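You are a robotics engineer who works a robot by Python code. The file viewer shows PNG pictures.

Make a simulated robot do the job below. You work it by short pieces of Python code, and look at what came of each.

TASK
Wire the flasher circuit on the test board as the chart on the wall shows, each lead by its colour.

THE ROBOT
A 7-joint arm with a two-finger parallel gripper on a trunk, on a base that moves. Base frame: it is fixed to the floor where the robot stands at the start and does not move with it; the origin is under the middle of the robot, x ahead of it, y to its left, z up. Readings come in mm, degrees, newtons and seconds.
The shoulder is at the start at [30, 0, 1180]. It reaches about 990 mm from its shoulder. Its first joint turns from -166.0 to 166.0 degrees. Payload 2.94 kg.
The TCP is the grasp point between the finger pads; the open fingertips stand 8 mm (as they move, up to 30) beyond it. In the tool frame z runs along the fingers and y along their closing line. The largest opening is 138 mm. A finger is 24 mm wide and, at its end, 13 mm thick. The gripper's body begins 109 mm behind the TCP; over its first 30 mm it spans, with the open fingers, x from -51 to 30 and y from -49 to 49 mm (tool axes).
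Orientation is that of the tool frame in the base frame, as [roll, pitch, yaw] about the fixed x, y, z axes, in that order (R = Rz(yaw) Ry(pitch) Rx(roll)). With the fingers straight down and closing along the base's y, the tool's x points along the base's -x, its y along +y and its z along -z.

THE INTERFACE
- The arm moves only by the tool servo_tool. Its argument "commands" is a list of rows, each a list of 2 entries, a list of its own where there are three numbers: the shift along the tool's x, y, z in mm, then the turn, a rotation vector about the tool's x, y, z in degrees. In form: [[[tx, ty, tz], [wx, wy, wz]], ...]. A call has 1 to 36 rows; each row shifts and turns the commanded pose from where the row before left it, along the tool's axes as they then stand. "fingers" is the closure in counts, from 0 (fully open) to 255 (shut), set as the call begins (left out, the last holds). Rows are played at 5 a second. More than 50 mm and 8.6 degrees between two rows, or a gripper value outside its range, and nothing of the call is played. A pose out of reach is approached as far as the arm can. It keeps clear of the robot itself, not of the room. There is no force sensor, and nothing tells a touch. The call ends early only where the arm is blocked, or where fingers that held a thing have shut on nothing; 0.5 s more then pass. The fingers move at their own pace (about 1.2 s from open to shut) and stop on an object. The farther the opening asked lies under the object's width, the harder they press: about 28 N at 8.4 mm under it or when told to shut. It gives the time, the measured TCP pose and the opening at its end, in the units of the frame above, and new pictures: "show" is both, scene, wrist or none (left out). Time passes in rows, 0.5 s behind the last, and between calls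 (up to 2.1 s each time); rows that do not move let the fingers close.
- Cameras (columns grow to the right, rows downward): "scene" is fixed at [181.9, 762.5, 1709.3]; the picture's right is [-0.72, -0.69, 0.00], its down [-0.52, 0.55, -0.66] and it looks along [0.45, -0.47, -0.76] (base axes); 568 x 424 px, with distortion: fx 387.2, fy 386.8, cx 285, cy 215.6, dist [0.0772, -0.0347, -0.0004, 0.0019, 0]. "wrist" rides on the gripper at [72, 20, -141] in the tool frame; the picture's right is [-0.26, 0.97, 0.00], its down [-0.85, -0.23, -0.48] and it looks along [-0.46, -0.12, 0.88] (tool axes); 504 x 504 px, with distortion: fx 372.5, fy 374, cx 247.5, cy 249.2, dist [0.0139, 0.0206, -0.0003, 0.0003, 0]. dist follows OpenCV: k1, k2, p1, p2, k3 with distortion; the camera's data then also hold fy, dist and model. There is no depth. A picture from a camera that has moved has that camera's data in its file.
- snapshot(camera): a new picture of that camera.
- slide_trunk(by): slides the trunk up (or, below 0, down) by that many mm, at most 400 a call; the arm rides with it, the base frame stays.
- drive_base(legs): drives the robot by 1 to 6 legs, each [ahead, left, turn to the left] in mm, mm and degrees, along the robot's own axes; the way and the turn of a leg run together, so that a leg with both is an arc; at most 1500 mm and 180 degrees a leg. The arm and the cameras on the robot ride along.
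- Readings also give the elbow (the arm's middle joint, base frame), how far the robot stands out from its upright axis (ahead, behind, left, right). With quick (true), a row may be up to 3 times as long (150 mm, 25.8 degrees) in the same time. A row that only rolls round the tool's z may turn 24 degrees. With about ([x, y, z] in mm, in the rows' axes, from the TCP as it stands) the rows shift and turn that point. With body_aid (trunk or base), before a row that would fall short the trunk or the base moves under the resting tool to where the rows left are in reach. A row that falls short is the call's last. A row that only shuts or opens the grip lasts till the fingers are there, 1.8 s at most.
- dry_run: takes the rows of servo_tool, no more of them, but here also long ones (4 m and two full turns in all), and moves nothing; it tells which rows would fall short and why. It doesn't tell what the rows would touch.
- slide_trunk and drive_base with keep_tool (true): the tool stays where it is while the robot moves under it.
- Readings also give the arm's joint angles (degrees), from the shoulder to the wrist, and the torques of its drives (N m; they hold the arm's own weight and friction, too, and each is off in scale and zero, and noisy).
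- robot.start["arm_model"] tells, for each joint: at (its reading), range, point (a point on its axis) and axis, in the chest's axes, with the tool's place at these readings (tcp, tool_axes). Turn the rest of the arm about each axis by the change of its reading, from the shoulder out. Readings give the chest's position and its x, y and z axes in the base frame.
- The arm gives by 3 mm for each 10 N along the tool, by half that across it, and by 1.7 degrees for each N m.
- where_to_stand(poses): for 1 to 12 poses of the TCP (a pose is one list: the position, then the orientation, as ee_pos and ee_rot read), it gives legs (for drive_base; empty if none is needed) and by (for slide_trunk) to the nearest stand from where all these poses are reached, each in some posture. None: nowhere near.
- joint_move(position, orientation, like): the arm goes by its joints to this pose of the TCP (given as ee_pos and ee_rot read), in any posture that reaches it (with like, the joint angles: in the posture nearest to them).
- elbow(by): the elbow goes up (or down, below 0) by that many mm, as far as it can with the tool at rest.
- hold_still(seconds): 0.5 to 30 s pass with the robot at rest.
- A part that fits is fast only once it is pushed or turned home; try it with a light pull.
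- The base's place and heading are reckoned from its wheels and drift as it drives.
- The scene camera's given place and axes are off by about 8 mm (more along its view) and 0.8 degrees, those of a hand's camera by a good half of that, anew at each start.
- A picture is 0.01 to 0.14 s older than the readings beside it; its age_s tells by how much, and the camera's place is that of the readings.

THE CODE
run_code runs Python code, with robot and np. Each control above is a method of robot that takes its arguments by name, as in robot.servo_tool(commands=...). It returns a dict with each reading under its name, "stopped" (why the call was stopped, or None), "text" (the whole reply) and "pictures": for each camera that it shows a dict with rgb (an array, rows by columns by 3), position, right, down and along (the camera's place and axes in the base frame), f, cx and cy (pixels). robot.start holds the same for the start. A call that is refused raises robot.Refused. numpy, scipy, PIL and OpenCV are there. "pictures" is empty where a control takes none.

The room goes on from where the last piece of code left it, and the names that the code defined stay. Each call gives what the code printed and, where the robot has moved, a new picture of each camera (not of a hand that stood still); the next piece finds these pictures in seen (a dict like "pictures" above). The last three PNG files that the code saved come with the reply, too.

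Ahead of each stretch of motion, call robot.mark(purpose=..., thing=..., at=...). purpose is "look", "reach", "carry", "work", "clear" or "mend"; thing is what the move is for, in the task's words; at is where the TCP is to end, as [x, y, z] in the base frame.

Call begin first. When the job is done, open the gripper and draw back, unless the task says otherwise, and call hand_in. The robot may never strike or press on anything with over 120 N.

Request:
begin()

```text
The code runs in /workdir/runs/start0.
time_s: 0.0
ee_pos: [377.2, 212.2, 1133.1]
ee_rot: [-179.9, -0.1, -179.9]
width: 138.0
joint angles: [-44.6, 7.4, -14.3, 109.7, 2.1, 63.1, 29.4]
joint torques: [-1.0, -10.75, -0.93, -7.17, 0.07, -0.07, -0.02]
elbow: [90.6, 49.1, 1531.8]
trunk travel left (down, up): [-400.0, 54.0]
robot x, y, heading: [-0.1, -1.0, -0.0]
stands out: [428.0, 283.0, 305.0, 283.0]
chest position: [-0.6, 0.7, 1180.2]
chest axes: [[1.0, 0.0, 0.0], [0.0, 1.0, 0.0], [0.0, 0.0, 1.0]]
at 0 s; pictures: scene, wrist
```

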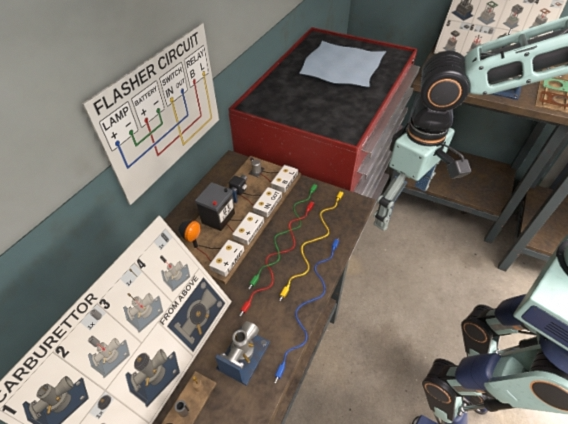

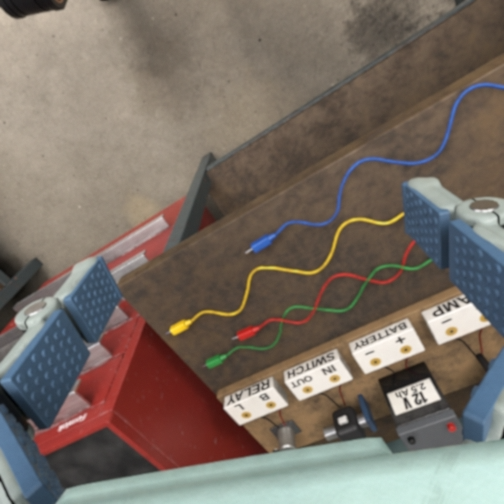

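```python
from PIL import Image
import cv2
print(robot.start.keys())
for k,v in robot.start.items():
    if k not in('pictures',): print(k,v)
P=robot.start['pictures']
for k,v in P.items():
    print(k,{a:b for a,b in v.items() if a!='rgb'})
def crop(p,box,s,name):
    im=Image.fromarray(p['rgb'] if isinstance(p,dict) else p).crop(box)
    im=im.resize((int(im.width*s),int(im.height*s)),Image.BICUBIC); im.save(name)
crop(P['scene'],(70,10,240,210),5,'a.png')
crop(P['scene'],(170,140,380,400),4,'b.png')
crop(P['wrist'],(140,170,504,470),3,'c.png')
```

```text
dict_keys(['stopped', 'text', 'time_s', 'ee_pos', 'ee_rot', 'width', 'joint angles', 'joint torques', 'elbow', 'trunk travel left (down, up)', 'robot x, y, heading', 'stands out', 'chest position', 'chest axes', 'pictures', 'arm_model'])
stopped None
text time_s: 0.0
ee_pos: [377.2, 212.2, 1133.1]
ee_rot: [-179.9, -0.1, -179.9]
width: 138.0
joint angles: [-44.6, 7.4, -14.3, 109.7, 2.1, 63.1, 29.4]
joint torques: [-1.0, -10.75, -0.93, -7.17, 0.07, -0.07, -0.02]
elbow: [90.6, 49.1, 1531.8]
trunk travel left (down, up): [-400.0, 54.0]
robot x, y, heading: [-0.1, -1.0, -0.0]
stands out: [428.0, 283.0, 305.0, 283.0]
chest position: [-0.6, 0.7, 1180.2]
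chest axes: [[1.0, 0.0, 0.0], [0.0, 1.0, 0.0], [0.0, 0.0, 1.0]]
time_s 0.0
ee_pos [377.2, 212.2, 1133.1]
ee_rot [-179.9, -0.1, -179.9]
width 138.0
joint angles [-44.6, 7.4, -14.3, 109.7, 2.1, 63.1, 29.4]
joint torques [-1.0, -10.75, -0.93, -7.17, 0.07, -0.07, -0.02]
elbow [90.6, 49.1, 1531.8]
trunk travel left (down, up) [-400.0, 54.0]
robot x, y, heading [-0.1, -1.0, -0.0]
stands out [428.0, 283.0, 305.0, 283.0]
chest position [-0.6, 0.7, 1180.2]
chest axes [[1.0, 0.0, 0.0], [0.0, 1.0, 0.0], [0.0, 0.0, 1.0]]
arm_model {'at': [-44.61, 7.41, -14.35, 109.73, 2.06, 63.1, 29.45], 'range': [[-164.0, 164.0], [-84.0, 118.0], [-147.0, 147.0], [2.0, 147.0], [-164.0, 164.0], [-115.0, 115.0], [-172.0, 172.0]], 'point': [[30.0, 0.0, -140.0], [30.0, 0.0, 0.0], [39.9, 9.8, 107.1], [92.4, 49.6, 352.7], [192.2, 107.4, 332.5], [377.1, 211.8, 224.9], [377.1, 211.8, 154.9]], 'axis': [[0.0, 0.0, -1.0], [-0.7023, 0.7119, 0.0], [0.0918, 0.0906, 0.9917], [-0.5054, 0.8623, -0.032], [0.7766, 0.4384, -0.4524], [-0.4916, 0.8708, 0.0001], [-0.0001, 0.0001, -1.0]], 'slides': [False, False, False, False, False, False, False], 'tcp': [377.1, 211.8, -47.1], 'tool_axes': [[-1.0, 0.0, 0.0001], [0.0, 1.0, 0.0001], [-0.0001, 0.0001, -1.0]]}
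scene {'position': array([ 181.9,  762.5, 1709.3]), 'right': array([-0.7246, -0.6892,  0.    ]), 'down': array([-0.5205,  0.5473, -0.6554]), 'along': array([ 0.4517, -0.4749, -0.7553]), 'f': 387.2, 'cx': 285.0, 'cy': 215.6, 'fy': 386.8, 'dist': array([ 0.0772, -0.0347, -0.0004,  0.0019,  0.    ]), 'model': 'radial', 'age_s': 0.016}
wrist {'position': array([ 305.4,  230.7, 1273.7]), 'right': array([2.626e-01, 9.649e-01, 5.000e-04]), 'down': array([ 0.8485, -0.2312,  0.476 ]), 'along': array([ 0.4594, -0.1246, -0.8794]), 'f': 372.5, 'cx': 247.5, 'cy': 249.2, 'fy': 374.0, 'dist': array([ 0.0139,  0.0206, -0.0003,  0.0003,  0.    ]), 'model': 'radial', 'age_s': 0.017}
at 0 s; pictures: a.png, b.png, c.png
```

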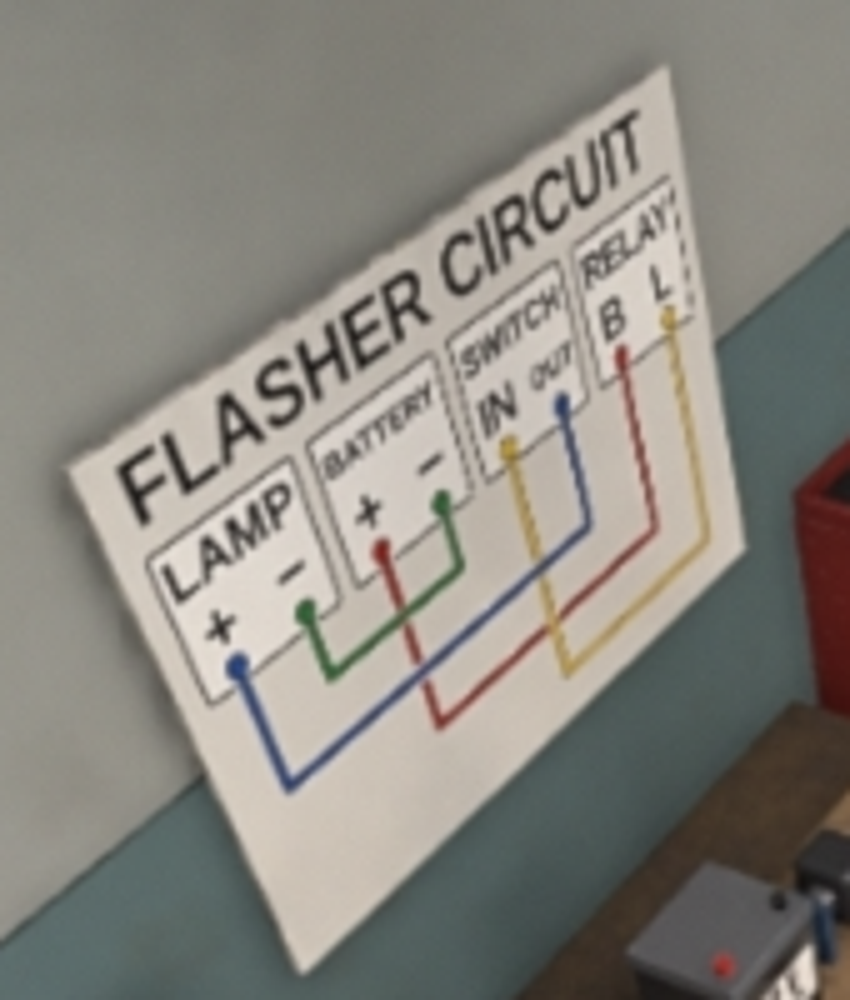

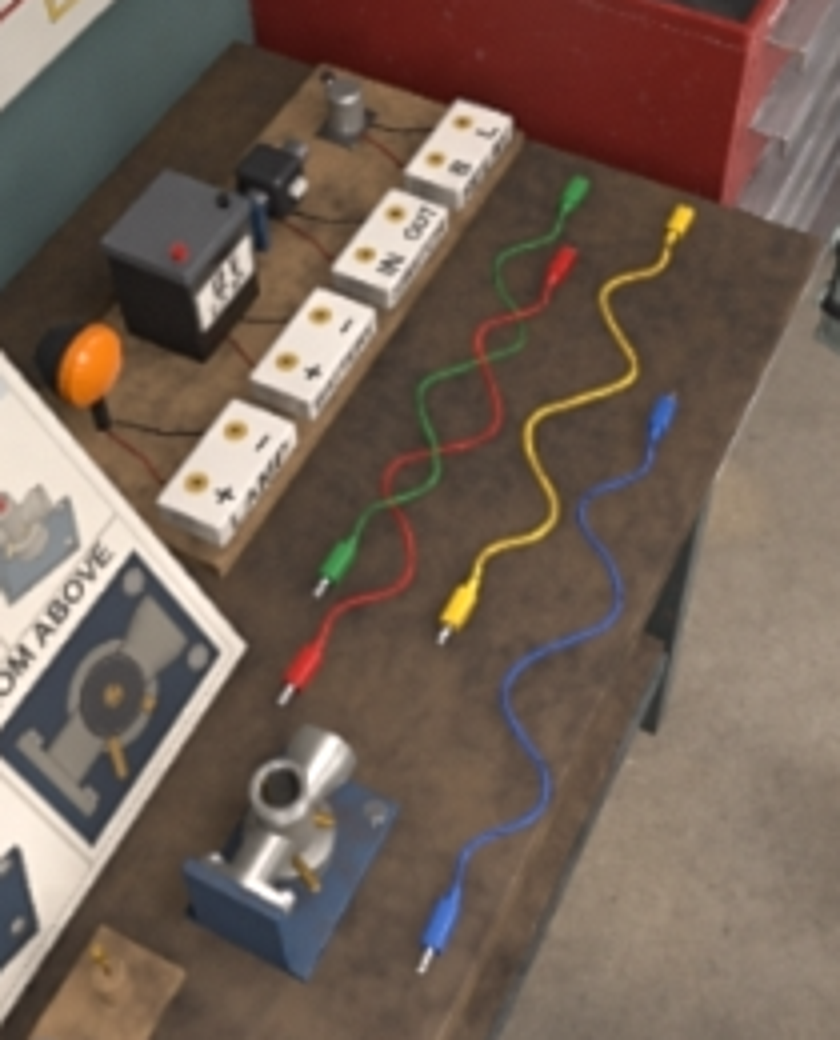

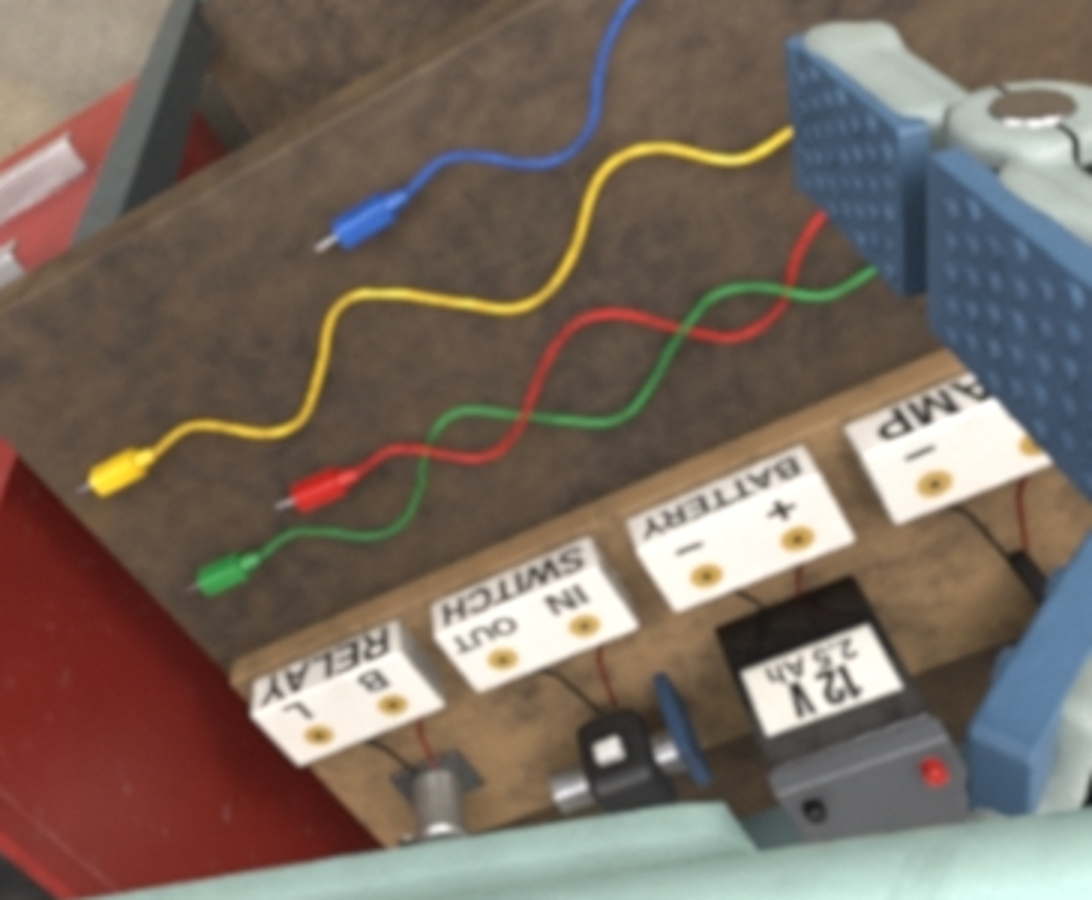

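```python
from scipy.spatial.transform import Rotation as Rot
np.set_printoptions(precision=2,suppress=True,linewidth=160)
def K(p): return np.array([[p['f'],0,p['cx']],[0,p['fy'],p['cy']],[0,0,1.]])
def RC(p): return np.array([p['right'],p['down'],p['along']]).T
def ray(p,uv):
    n=cv2.undistortPoints(np.array([[uv]],float),K(p),np.array(p['dist'])).ravel()
    d=RC(p)@np.array([n[0],n[1],1]); return np.array(p['position'],float),d/np.linalg.norm(d)
def proj(p,X):
    X=np.atleast_2d(np.array(X,float)); c=(X-p['position'])@RC(p)
    return cv2.projectPoints(c,np.zeros(3),np.zeros(3),K(p),np.array(p['dist']))[0].reshape(-1,2)
def onz(p,uv,z):
    o,d=ray(p,uv); return o+d*(z-o[2])/d[2]
def tri(obs):
    A=np.zeros((3,3));b=np.zeros(3);rs=[ray(p,uv) for p,uv in obs]
    for o,d in rs:
        M=np.eye(3)-np.outer(d,d);A+=M;b+=M@o
    X=np.linalg.solve(A,b)
    return X,[round(float(np.linalg.norm(np.cross(X-o,d))),2) for o,d in rs]
S0,W0=P['scene'],P['wrist']
sb=lambda x,y:(170+(x+.5)/4-.5,140+(y+.5)/4-.5)
wc=lambda x,y:(140+(x+.5)/3-.5,170+(y+.5)/3-.5)
pts={'L':((463,122),(318,735)),'B':((434,159),(393,704)),'OUT':((396,214),(502,659)),'IN':((365,254),(584,625)),'bat-':((320,315),(706,576)),'bat+':((286,361),(797,538)),'lamp-':((235,431),(934,484)),
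'gR':((575,193),(222,575)),'rR':((562,264),(318,490)),'yR':((681,221),(115,474)),'bR':((663,413),(360,224)),'batred':((179,252),(935,771)),'batblk':((222,201),(814,810))}
for k,(a,b) in pts.items():
    print(k,*tri([(S0,sb(*a)),(W0,wc(*b))]))
```

```text
L [823.42  86.33 858.2 ] [1.04, 1.04]
B [811.49 132.15 856.88] [0.86, 0.86]
OUT [789.17 196.72 859.27] [0.2, 0.2]
IN [776.19 242.23 859.14] [0.45, 0.45]
bat- [756.44 306.57 860.04] [0.0, 0.0]
bat+ [742.64 352.07 859.94] [0.02, 0.02]
lamp- [723.15 416.41 860.29] [0.89, 0.89]
gR [724.62  59.54 826.5 ] [0.56, 0.56]
rR [680.53 125.73 827.44] [0.71, 0.71]
yR [641.11  29.3  830.3 ] [1.01, 1.01]
bR [534.17 185.6  830.12] [0.09, 0.09]
batred [811.99 377.03 940.83] [0.21, 0.21]
batblk [829.78 324.03 938.71] [0.27, 0.27]
at 0 s; pictures: none, as the robot has not moved
```

```python
def topview(p,z,x0,x1,y0,y1,s,name,grid=50):
    # picture: up = +x, left = +y
    xs=np.arange(x1,x0,-1/s); ys=np.arange(y1,y0,-1/s)
    X,Y=np.meshgrid(xs,ys,indexing='ij')
    Pw=np.stack([X.ravel(),Y.ravel(),np.full(X.size,z)],1)
    c=(Pw-p['position'])@RC(p); n=c[:,:2]/c[:,2:]; r2=(n**2).sum(1); k1,k2,p1,p2,_=p['dist']
    f=1+k1*r2+k2*r2**2
    u=n[:,0]*f+2*p1*n[:,0]*n[:,1]+p2*(r2+2*n[:,0]**2); v=n[:,1]*f+p1*(r2+2*n[:,1]**2)+2*p2*n[:,0]*n[:,1]
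    u=u*p['f']+p['cx']; v=v*p['fy']+p['cy']; u[(c[:,2]<=0)|(r2>1.5)]=-10
    im=cv2.remap(p['rgb'],u.reshape(X.shape).astype('f'),v.reshape(X.shape).astype('f'),cv2.INTER_CUBIC)
    im=np.ascontiguousarray(im)
    if grid:
        for gx in np.arange(np.ceil(x0/grid)*grid,x1,grid):
            r=int((x1-gx)*s); cv2.putText(im,str(int(gx)),(0,r),0,.4,(255,255,255),1)
            for gy in np.arange(np.ceil(y0/grid)*grid,y1,grid):
                cc=int((y1-gy)*s); cv2.drawMarker(im,(cc,r),(0,255,255),cv2.MARKER_CROSS,5,1)
        for gy in np.arange(np.ceil(y0/grid)*grid,y1,grid):
            cv2.putText(im,str(int(gy)),(int((y1-gy)*s),12),0,.4,(255,255,255),1)
    if name: Image.fromarray(im).save(name)
    return im
topview(S0,828,300,1050,-100,800,1.2,'a.png')
topview(W0,828,300,1050,-100,800,1.2,'b.png')
crop(S0,(0,0,568,424),2.2,'c.png')
print(onz(S0,sb(196,483),860))
for n,a in dict(gL=(338,560),rL=(302,668),yL=(459,606),bL=(440,922)).items(): print(n,onz(S0,sb(*a),829))
```

```text
[708.81 462.24 860.  ]
gL [613.53 426.5  829.  ]
rL [573.3  495.29 829.  ]
yL [532.41 396.44 829.  ]
bL [404.18 546.49 829.  ]
at 0 s; pictures: a.png, b.png, c.png
```

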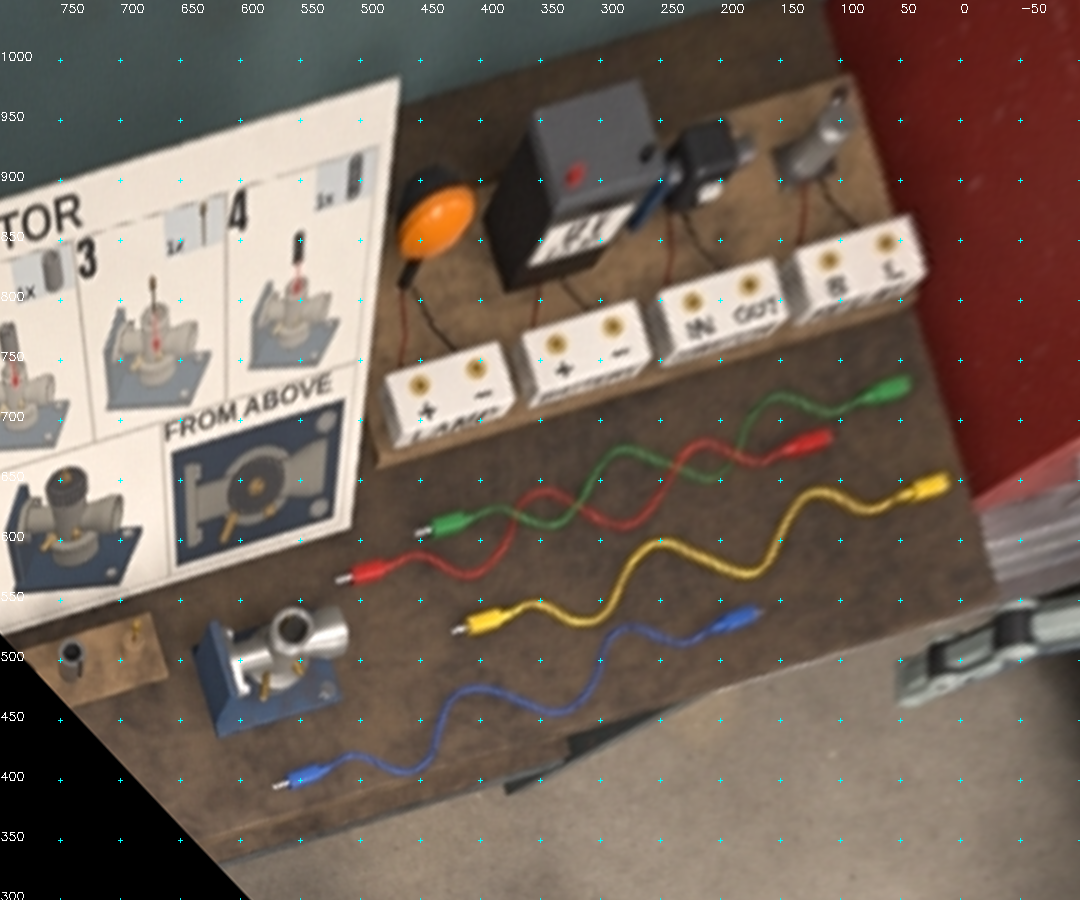

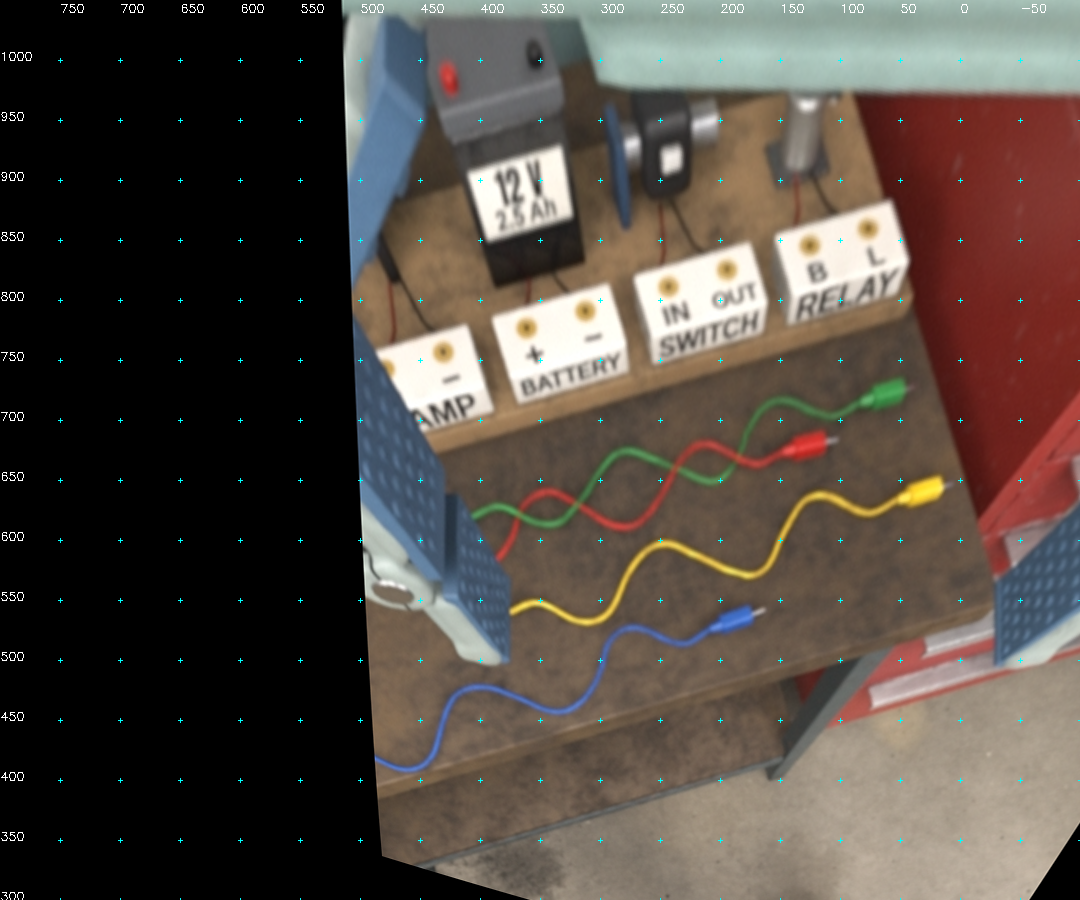

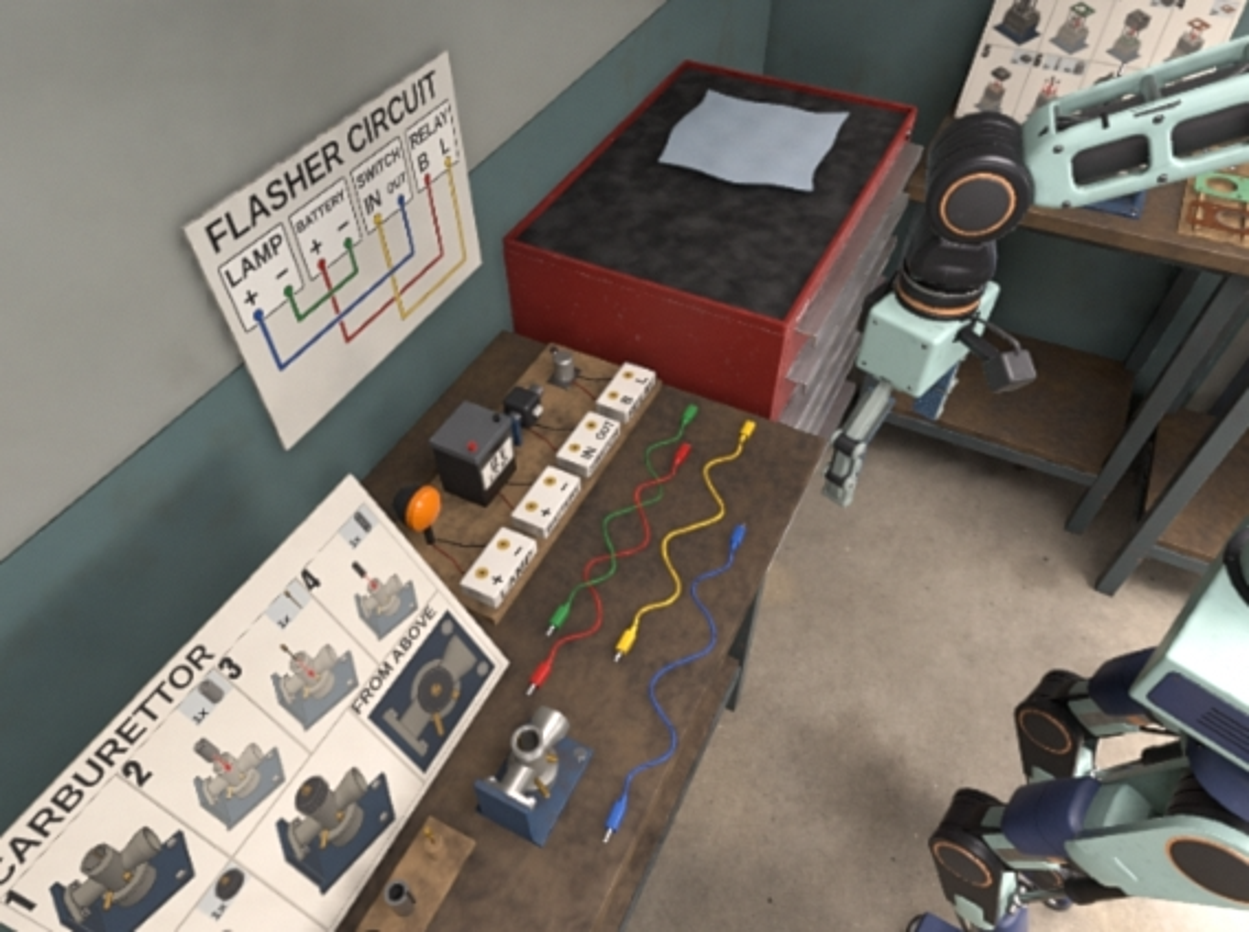

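```python
th=np.radians(16.96); D=np.array([np.cos(th),np.sin(th),0]); L=np.array([-np.sin(th),np.cos(th),0]); Z=np.array([0,0,1.])
B=np.array([D,L,Z]).T
tb=lambda X:np.array(X)@B
fb=lambda x:B@np.array(x,float)
sc=lambda x,y:((x+.5)/2.2-.5,(y+.5)/2.2-.5)
def onplane(p,uv,n,c):
    o,d=ray(p,uv); return o+d*(c-o@n)/(d@n)
sock={k:tri([(S0,sb(*pts[k][0])),(W0,wc(*pts[k][1]))])[0] for k in ['L','B','OUT','IN','bat-','bat+','lamp-']}
sock['lamp+']=onz(S0,sb(196,483),860)
plug={k:tri([(S0,sb(*pts[k][0])),(W0,wc(*pts[k][1]))])[0] for k in ['gR','rR','yR','bR']}
for n,a in dict(gL=(338,560),rL=(302,668),yL=(459,606),bL=(440,922)).items(): plug[n]=onz(S0,sb(*a),829)
for k,v in {**sock,**plug}.items(): print(k,tb(v))
print('bench corners',tb(onz(S0,sc(829,441),822)),tb(onz(S0,sc(505,331),822)))
print('chart foot',tb(onz(S0,sc(509,664),822)))
lc=tb(onz(S0,sc(509,664),822))[1]
print('chart top',tb(onplane(S0,sc(352,474),L,lc)))
for lv in(-200,-230,-260,-300): print('chest',lv,tb(onplane(S0,sc(785,322),L,lv)),tb(onplane(S0,sc(505,240),L,lv)))
print('chest corner',*[tb(x) if i==0 else x for i,x in enumerate(tri([(S0,sc(785,322)),(W0,(106,421))]))])
print('lamp',tb(onz(S0,sc(422,507),900)),'carb',tb(onz(S0,sc(527,740),910)),tb(onz(S0,sc(592,751),828)),tb(onz(S0,sc(542,845),822)))
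print('shoulder',tb([30,0,1180]))
def pose(r): return np.array(r['ee_pos'],float),Rot.from_euler('xyz',r['ee_rot'],degrees=True).as_matrix()
p0,R0=pose(robot.start)
print('cam in tool',R0.T@(W0['position']-p0)); print(R0.T@RC(W0))
def Rgrasp(p,a=45):
    p=np.array(p,float);p[2]=0;p/=np.linalg.norm(p);a=np.radians(a)
    z=-Z*np.cos(a)+p*np.sin(a); x=p*np.cos(a)+Z*np.sin(a); return np.array([x,np.cross(z,x),z]).T
def Rins(h,a=45):
    a=np.radians(a); z=-Z*np.sin(a)+h*np.cos(a); x=-Z*np.cos(a)-h*np.sin(a); return np.array([x,np.cross(z,x),z]).T
eul=lambda R:Rot.from_matrix(R).as_euler('xyz',degrees=True)
poses=[]
for k,v in plug.items():
    R=Rgrasp(L if k[1]=='L' else -L); poses.append([*(v-R[:,2]*22+5*Z),*eul(R)])
for k in('L','lamp+'):
    R=Rins(D); poses.append([*(sock[k]+20*Z-R[:,2]*22),*eul(R)])
print(robot.where_to_stand(poses=[[float(x) for x in p] for p in poses])['text'])
crop(W0,(0,0,504,504),2,'a.png'); crop(S0,(360,40,500,240),5,'b.png')
```

```text
L [ 812.79 -157.62  858.2 ]
B [ 814.74 -110.31  856.88]
OUT [812.23 -42.04 859.27]
IN [813.09   5.28 859.14]
bat- [812.97  72.57 860.04]
bat+ [813.04 120.13 859.94]
lamp- [813.17 187.35 860.29]
lamp+ [812.82 235.37 860.  ]
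gR [ 710.47 -154.42  826.5 ]
rR [687.6  -78.25 827.44]
yR [ 621.77 -158.99  830.3 ]
bR [565.08  21.71 830.12]
gL [711.26 228.99 829.  ]
rL [692.85 306.51 829.  ]
yL [624.89 223.89 829.  ]
bL [546.01 404.82 829.  ]
bench corners [ 514.08 -197.32  822.  ] [1055.36 -198.25  822.  ]
chart foot [734.21 307.23 822.  ]
chart top [ 881.22  307.23 1080.15]
chest -200 [ 607.23 -200.   1000.38] [1033.72 -200.    995.94]
chest -230 [ 614.45 -230.    976.11] [1055.54 -230.    971.52]
chest -260 [ 621.66 -260.    951.84] [1077.36 -260.    947.1 ]
chest -300 [ 631.29 -300.    919.48] [1106.45 -300.    914.53]
chest corner [ 618.64 -246.35  959.16] [2.9, 2.9]
lamp [911.05 206.37 900.  ] carb [641.65 405.5  910.  ] [598.73 357.28 828.  ] [599.53 461.09 822.  ]
shoulder [  28.7    -8.75 1180.  ]
cam in tool [  72.01   18.38 -140.51]
[[-0.26 -0.85 -0.46]
 [ 0.96 -0.23 -0.12]
 [-0.   -0.48  0.88]]
legs: [[150.0, 0.0, 0.0]]
by: 0.0
at 0 s; pictures: scene, wrist, a.png, b.png
```

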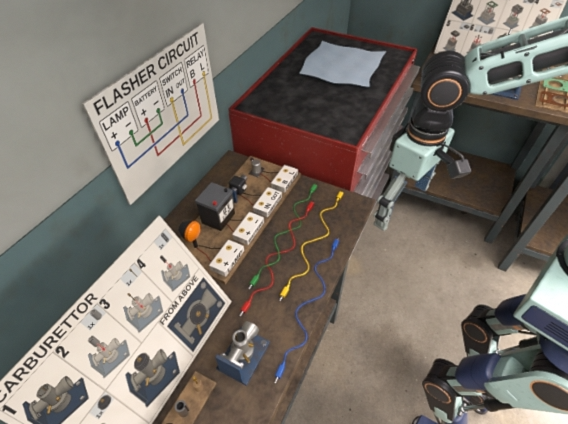

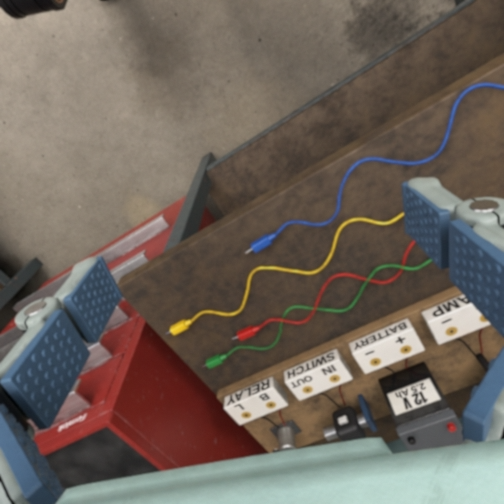

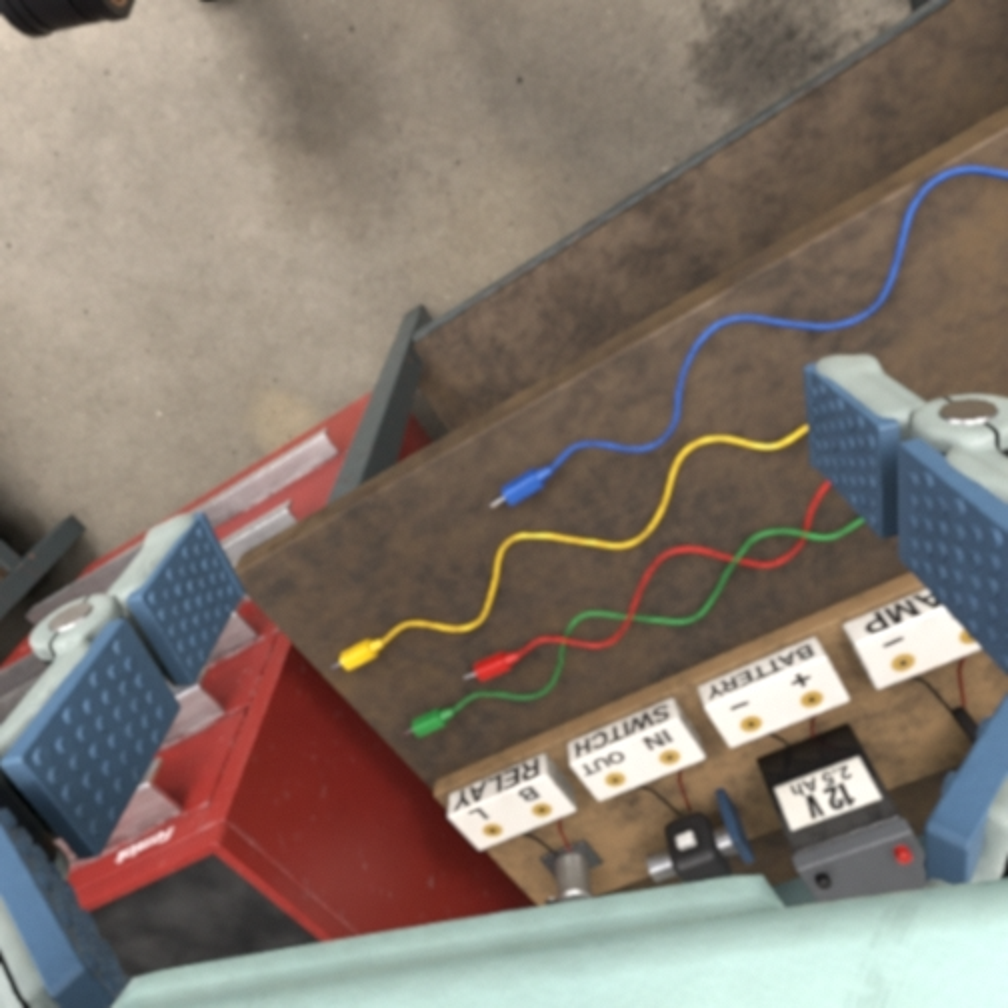

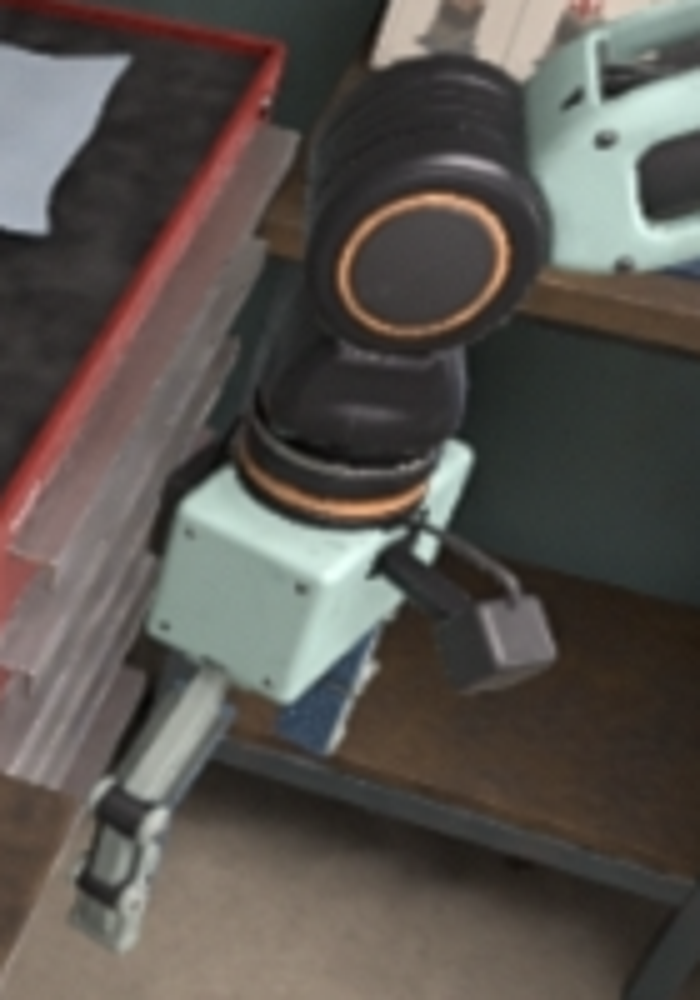

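```python
from scipy.optimize import least_squares
AM=robot.start['arm_model']; q0=np.array(AM['at']); QR=np.array(AM['range']); AP=np.array(AM['point']); AX=np.array(AM['axis']); AX/=np.linalg.norm(AX,axis=1)[:,None]
def rodr(a,t):
    Kx=np.array([[0,-a[2],a[1]],[a[2],0,-a[0]],[-a[1],a[0],0]]); return np.eye(3)+np.sin(t)*Kx+(1-np.cos(t))*Kx@Kx
def fk(q,ch=np.array([0,0,1180.]),Rc=np.eye(3),full=False):
    R=Rc.copy();t=np.array(ch,float);js=[];ax=[]
    for i in range(7):
        js.append(R@AP[i]+t);ax.append(R@AX[i])
        Ri=rodr(AX[i],np.radians(q[i]-q0[i])); t=t+R@(AP[i]-Ri@AP[i]); R=R@Ri
    p=R@np.array(AM['tcp'])+t; Rt=R@np.array(AM['tool_axes']).T
    return (p,Rt,np.array(js),np.array(ax)) if full else (p,Rt)
def ik(p,R,q,ch,Rc,it=60):
    q=np.array(q,float)
    for _ in range(it):
        pp,RR,js,ax=fk(q,ch,Rc,True)
        e=np.r_[(p-pp)/300,Rot.from_matrix(R@RR.T).as_rotvec()]
        if np.linalg.norm(e)<1e-4: break
        J=np.r_[np.cross(ax,pp-js).T/300,ax.T]
        free=np.ones(7)
        for _2 in range(3):
            Jf=J*free; dq=np.degrees(Jf.T@np.linalg.solve(Jf@Jf.T+1e-3*np.eye(6),e))
            bad=((q>=QR[:,1])&(dq>0))|((q<=QR[:,0])&(dq<0))
            if not bad.any(): break
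            free[bad]=0
        dq*=min(1,10/max(np.abs(dq).max(),1e-9)); q=np.clip(q+dq,QR[:,0],QR[:,1])
    return q,np.linalg.norm(e)*300
def track(pa,Ra,pb,Rb,q,ch,Rc,n=15):
    rv=Rot.from_matrix(Rb@Ra.T).as_rotvec();em=0
    for s in np.linspace(0,1,n+1)[1:]:
        q,e=ik(pa+(pb-pa)*s+Z*60*np.sin(np.pi*s),Rot.from_rotvec(rv*s).as_matrix()@Ra,q,ch,Rc);em=max(em,e)
    return q,em,e
seq=[('gL','lamp-'),('gR','bat-'),('rL','bat+'),('rR','B'),('yR','L'),('yL','IN'),('bR','OUT'),('bL','lamp+')]
def test(bx,by,hd,dz,a=45,verbose=True):
    Rc=rodr(Z,np.radians(hd)); ch=np.array([bx,by,1180+dz]); q=q0.copy(); p,R=fk(q,ch,Rc)
    for g,s in seq:
        Rg=Rgrasp(L if g[1]=='L' else -L,a); pg=plug[g]-Rg[:,2]*22+5*Z
        q,em,e=track(p,R,pg,Rg,q,ch,Rc); print(g,q.round(),round(em,1),round(e,1),end=' | ')
        R=Rins(D,a); p=sock[s]+20*Z-R[:,2]*22
        q,em,e=track(pg,Rg,p,R,q,ch,Rc); print(s,q.round(),round(em,1),round(e,1))
for c in[(0,0,0,0),(0,0,0,-120),(120,37,0,0),(120,37,0,-100)]:
    print(c);test(*c)
for zz in (50,150,250): print(onz(S0,(425,416),zz))
print(onz(S0,sc(1030,730),450),onz(S0,sc(940,850),450))
```

```text
(0, 0, 0, 0)
gL [-22.  84.  -7.  36.  57.  70.  68.] 0.0 0.0 | lamp- [-50.  66. -25.  72.  21.   4.  11.] 0.0 0.0
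gR [-28.  86. -22.  34. -24.  70. -71.] 0.0 0.0 | bat- [-30.  60.  -8.  80.  19.  -4.  -7.] 0.0 0.0
rL [-29.  81.  -8.  42.  61.  64.  69.] 0.0 0.0 | bat+ [-39.  62. -15.  77.  24.  -2.  -5.] 0.0 0.0
rR [-37.  83. -24.  42. -21.  70. -66.] 0.0 0.0 | B [  3.  62.  16.  78.  24.  -3. -42.] 0.0 0.0
yR [-39.  71. -28.  73. -23.  50. -63.] 0.0 0.0 | L [  9.  63.  19.  76.  29.  -0. -53.] 0.0 0.0
yL [-25.  68. -10.  73.  67.  61.  48.] 0.0 0.0 | IN [-16.  59.   4.  81.  31.  -6. -33.] 0.0 0.0
bR [-59.  71. -31.  76. -13.  59. -56.] 0.0 0.0 | OUT [ -6.  60.  12.  81.  35.  -7. -45.] 0.0 0.0
bL [-47.  63. -13.  84.  85.  51.  47.] 0.0 0.0 | lamp+ [-58.  71. -35.  66.  37.  10.   6.] 0.0 0.0
(0, 0, 0, -120)
gL [-23.  70.  -9.  44.  57.  74.  72.] 0.0 0.0 | lamp- [-52.  54. -27.  74.  16.  14.  12.] 0.0 0.0
gR [-30.  72. -23.  43. -24.  72. -76.] 0.0 0.0 | bat- [-34.  48. -15.  81.  19.   7.  -6.] 0.0 0.0
rL [-31.  67. -11.  50.  61.  69.  73.] 0.0 0.0 | bat+ [-43.  50. -22.  79.  22.   9.  -2.] 0.0 0.0
rR [-39.  69. -24.  49. -22.  74. -71.] 0.0 0.0 | B [ -4.  48.   4.  80.  32.   9. -41.] 0.0 0.0
yR [-39.  57. -27.  78. -28.  57. -68.] 0.0 0.0 | L [  1.  49.   6.  78.  36.  12. -49.] 0.0 0.0
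yL [-28.  54. -13.  77.  64.  67.  56.] 0.0 0.0 | IN [-23.  47.  -8.  83.  29.   6. -24.] 0.0 0.0
bR [-56.  55. -25.  80. -23.  68. -56.] 0.0 0.0 | OUT [-15.  46.  -2.  83.  34.   7. -35.] 0.0 0.0
bL [-49.  50. -16.  88.  76.  54.  59.] 0.0 0.0 | lamp+ [-58.  59. -35.  68.  23.  18.  13.] 0.0 0.0
(120, 37, 0, 0)
gL [-23.  63.  -4.  84.  66.  55.  43.] 0.0 0.0 | lamp- [-58.  53. -23. 102.  22. -13.  10.] 0.0 0.0
gR [-37.  66. -21.  83. -35.  47. -53.] 0.0 0.0 | bat- [-31.  48.  -4. 109.  15. -22.  -4.] 0.0 0.0
rL [-30.  62.  -3.  86.  72.  50.  44.] 0.0 0.0 | bat+ [-41.  49. -10. 107.  21. -20.  -2.] 0.0 0.0
rR [-48.  65. -24.  85. -28.  50. -51.] 0.0 0.0 | B [ 18.  53.  27. 108.  11. -20. -37.] 0.0 0.0
yR [-50.  62. -33. 104. -27.  33. -52.] 0.0 0.0 | L [ 29.  57.  35. 106.  16. -17. -52.] 0.0 0.0
yL [-24.  55.  -5. 104.  76.  51.  27.] 0.0 0.0 | IN [ -3.  49.  19. 111.  22. -26. -31.] 0.0 0.0
bR [-77.  64. -38. 103.  -4.  46. -54.] 0.0 0.0 | OUT [ 13.  53.  31. 111.  24. -26. -46.] 0.0 0.0
bL [-54.  54. -11. 110. 104.  47.  26.] 0.0 0.0 | lamp+ [-65.  56. -26.  97.  37.  -9.   1.] 0.0 0.0
(120, 37, 0, -100)
gL [-26.  51.  -8.  88.  64.  60.  50.] 0.0 0.0 | lamp- [-65.  43. -32. 104.   9.  -2.  22.] 0.0 0.0
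gR [-34.  52. -15.  87. -41.  55. -55.] 0.0 0.0 | bat- [-38.  35. -13. 111.   9. -10.   3.] 0.0 0.0
rL [-33.  50.  -7.  90.  68.  55.  53.] 0.0 0.0 | bat+ [-50.  38. -22. 109.  11.  -7.   9.] 0.0 0.0
rR [-42.  51. -15.  90. -37.  59. -51.] 0.0 0.0 | B [ 17.  39.  27. 110.  20. -10. -40.] 0.0 0.0
yR [-43.  44. -24. 108. -41.  45. -49.] 0.0 0.0 | L [ 28.  42.  35. 108.  31.  -7. -59.] 0.0 0.0
yL [-30.  42. -12. 108.  72.  57.  38.] 0.0 0.0 | IN [-11.  34.   9. 113.  23. -13. -25.] 0.0 0.0
bR [-70.  46. -30. 107. -22.  56. -46.] 0.0 0.0 | OUT [  7.  36.  24. 113.  32. -14. -44.] 0.0 0.0
bL [-64.  42. -23. 114.  95.  52.  40.] 0.0 0.0 | lamp+ [-73.  47. -38.  99.  29.   2.   8.] 0.0 0.0
[80.43 89.34 50.  ]
[ 86.55 129.91 150.  ]
[ 92.66 170.48 250.  ]
[134.37 -78.05 450.  ] [142.47 173.29 450.  ]
at 0 s; pictures: none, as the robot has not moved
```

```python
for k,p in zip(list(plug)+['L','lamp+'],poses):
    print(k,robot.where_to_stand(poses=[[float(x) for x in p]])['text'].replace('\n',' '))
def rel(pa,Ra,pb,Rb): return [[float(x) for x in Ra.T@(pb-pa)],[float(x) for x in Rot.from_matrix(Ra.T@Rb).as_rotvec(degrees=True)]]
for g,s in seq:
    Rg=Rgrasp(L if g[1]=='L' else -L); pg=plug[g]-Rg[:,2]*22+5*Z
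    R=Rins(D); p=sock[s]+20*Z-R[:,2]*22
    print(g,robot.dry_run(commands=[rel(p0,R0,pg+60*Z,Rg),rel(pg+60*Z,Rg,pg,Rg),rel(pg,Rg,pg+60*Z,Rg),rel(pg+60*Z,Rg,p+30*Z,R),rel(p+30*Z,R,p,R)])['text'])
```

```text
gR legs: [[150.0, 0.0, 0.0]] by: 0.0
rR legs: [[150.0, 0.0, 0.0]] by: 0.0
yR legs: [[75.0, 0.0, 0.0]] by: 0.0
bR legs: [[0.0, 75.0, 0.0]] by: 0.0
gL legs: [[150.0, 0.0, 0.0]] by: 0.0
rL legs: [[150.0, 0.0, 0.0]] by: 0.0
yL legs: [[75.0, 0.0, 0.0]] by: 0.0
bL legs: [] by: 0.0
L legs: [[75.0, 0.0, 0.0]] by: 0.0
lamp+ legs: [[75.0, 75.0, 0.0]] by: 0.0
gL every row is in reach
gR every row is in reach
rL every row is in reach
rR every row is in reach
yR every row is in reach
yL every row is in reach
bR every row is in reach
bL every row is in reach
at 0 s; pictures: scene, wrist
```

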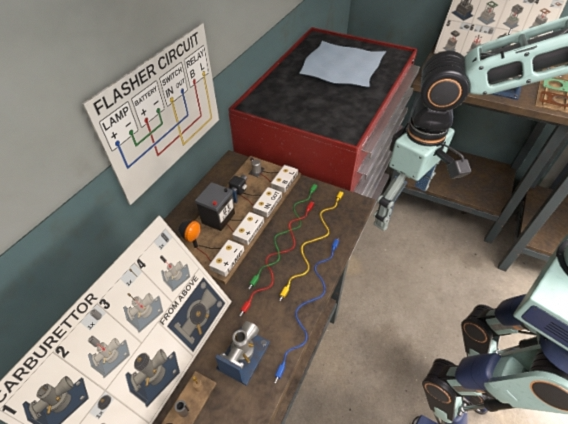

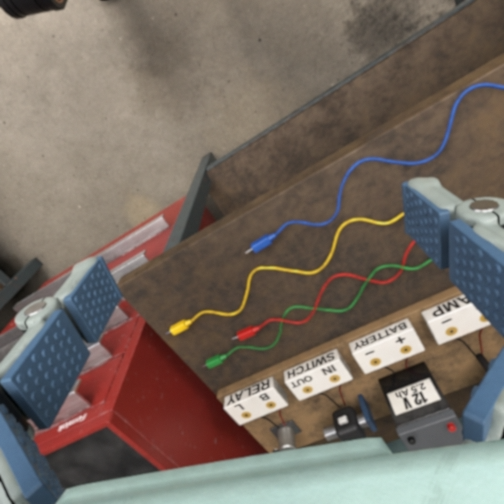

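```python
from scipy.interpolate import CubicSpline, PchipInterpolator
def totool(p,r):
    pp,RR=pose(r); q=dict(p); q['position']=RR.T@(p['position']-pp)
    for k in('right','down','along'): q[k]=RR.T@p[k]
    return q
Wt=totool(W0,robot.start)
for uv,y in[((806,366),69),((808,468),69),((882,425),69),((885,535),69),((205,515),-69),((246,594),-69),((135,603),-69),((190,685),-69)]:
    print(onplane(Wt,((uv[0]+.5)/2-.5,(uv[1]+.5)/2-.5),np.array([0,1.,0]),y))
cmd=[p0.copy(),R0.copy()]
LOG=[dict(r=robot.start,w=W0,s=S0,name='start')]
def bez(ctrl,s):
    c=[np.array(x,float) for x in ctrl]
    while len(c)>1: c=[a*(1-s)+b*s for a,b in zip(c[:-1],c[1:])]
    return c[0]
def path(ctrl,Rb,rs=(0,1),vmax=42,wmax=8,off=np.zeros(3),nmin=2,Rfun=None):
    """bezier of the tool point 'off' from the commanded pose over ctrl; the turn runs over the share rs of the way"""
    pa,Ra=cmd; rv=Rot.from_matrix(Rb@Ra.T).as_rotvec(); ctrl=[pa+Ra@off]+list(ctrl)
    def at(s):
        t=np.clip((s-rs[0])/(rs[1]-rs[0]),0,1); R=Rfun(t) if Rfun else Rot.from_rotvec(rv*t).as_matrix()@Ra
        return bez(ctrl,s)-R@off,R
    ss=np.linspace(0,1,301); ps=[at(s) for s in ss]
    c=np.r_[0,np.cumsum([max(np.linalg.norm(b[0]-a[0])/vmax,np.degrees(Rot.from_matrix(a[1].T@b[1]).magnitude())/wmax,1e-9) for a,b in zip(ps[:-1],ps[1:])])]
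    n=max(nmin,int(np.ceil(c[-1]+1.0))); w=np.ones(n)
    if n>2: w[0]=w[-1]=.5
    return [at(s) for s in np.interp(np.cumsum(w)/w.sum()*c[-1],c,ss)]
def rows_of(ps):
    out=[];a=tuple(cmd)
    for b in ps: out.append(rel(*a,*b));a=b
    return out
def play(ps,fingers=None,show='both',name=''):
    kw={} if fingers is None else dict(fingers=int(fingers))
    if show: kw['show']=show
    r=robot.servo_tool(commands=rows_of(ps),**kw)
    cmd[0],cmd[1]=ps[-1][0].copy(),ps[-1][1].copy()
    p,R=pose(r)
    print(name,len(ps),'rows; stopped',r['stopped'],'| bench tcp',tb(p),'err',tb(p-cmd[0]),'rot err',tb(Rot.from_matrix(R@cmd[1].T).as_rotvec(degrees=True)),'width',r['width'],'q',r['joint angles'],'chest',r['chest position'])
    LOG.append(dict(r=r,w=r['pictures'].get('wrist'),s=r['pictures'].get('scene'),name=name,cmd=(cmd[0].copy(),cmd[1].copy())))
    return r
Rg=Rgrasp(L); tgt=plug['gL']-Rg[:,2]*30+Z*75-L*25-D*25
ps=path([tgt+Z*70-D*90-L*40,tgt],Rg)
print(robot.dry_run(commands=rows_of(ps))['text'])
robot.mark(purpose='reach',thing='green lead, left plug',at=[float(x) for x in plug['gL']-Rg[:,2]*25])
r=play(ps,fingers=175,name='gL far')
```

```text
[ 5.01 69.   12.78]
[-21.97  69.    16.74]
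[  6.4   69.   -22.49]
[-16.28  69.   -22.4 ]
[  6.82 -69.    10.22]
[-16.1  -69.     9.88]
[  8.57 -69.   -25.97]
[-13.39 -69.   -24.92]
every row is in reach
gL far 12 rows; stopped None | bench tcp [685.64 183.48 926.3 ] err [-0.62  0.7   1.09] rot err [-0.   -0.   -0.16] width 43.2 q [-19.3, 67.9, -5.1, 56.0, 55.2, 68.6, 63.2] chest [-0.7, 0.6, 1180.2]
at 3 s; pictures: scene, wrist
```

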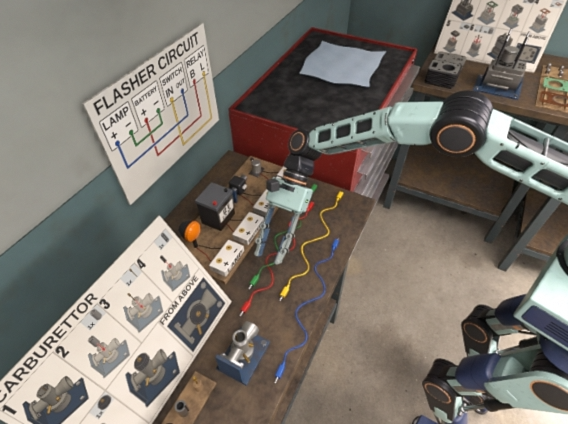

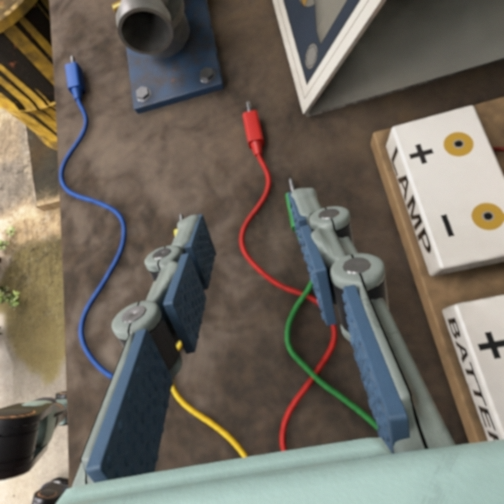

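```python
W1=LOG[-1]['w']
def zoom(p,c,half,s,name,marks=None,step=10):
    x0,y0=int(c[0]-half),int(c[1]-half)
    im=Image.fromarray(p['rgb']).crop((x0,y0,x0+2*half,y0+2*half)).resize((2*half*s,2*half*s),Image.BICUBIC); a=np.array(im)
    for x in range((x0//step+1)*step,x0+2*half,step):
        X=int((x-x0+.5)*s); cv2.line(a,(X,0),(X,6),(0,255,255),1); cv2.putText(a,str(x),(X-12,18),0,.38,(0,255,255),1)
        for y in range((y0//step+1)*step,y0+2*half,step): cv2.circle(a,(X,int((y-y0+.5)*s)),1,(0,255,255),-1)
    for y in range((y0//step+1)*step,y0+2*half,step):
        Y=int((y-y0+.5)*s); cv2.line(a,(0,Y),(6,Y),(0,255,255),1); cv2.putText(a,str(y),(8,Y+4),0,.38,(0,255,255),1)
    if marks is not None:
        for m in marks:
            m=np.atleast_2d(m); q=((m-[x0,y0]+.5)*s).round().astype(np.int32)
            if len(q)==1: cv2.drawMarker(a,tuple(int(v) for v in q[0]),(255,0,255),cv2.MARKER_CROSS,9,1)
            else: cv2.polylines(a,[q],False,(255,0,255),1,cv2.LINE_AA)
    if name: Image.fromarray(a).save(name)
    return a
zoom(W1,(265,210),125,4,'a.png',step=20)
zoom(W1,(430,190),100,5,'b.png',marks=[proj(W1,sock['lamp+']),proj(W1,sock['lamp-'])],step=20)
zoom(LOG[-1]['s'],(270,240),70,7,'c.png',marks=[proj(S0,pose(r)[0])])
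```

```text
at 3 s; pictures: a.png, b.png, c.png
```

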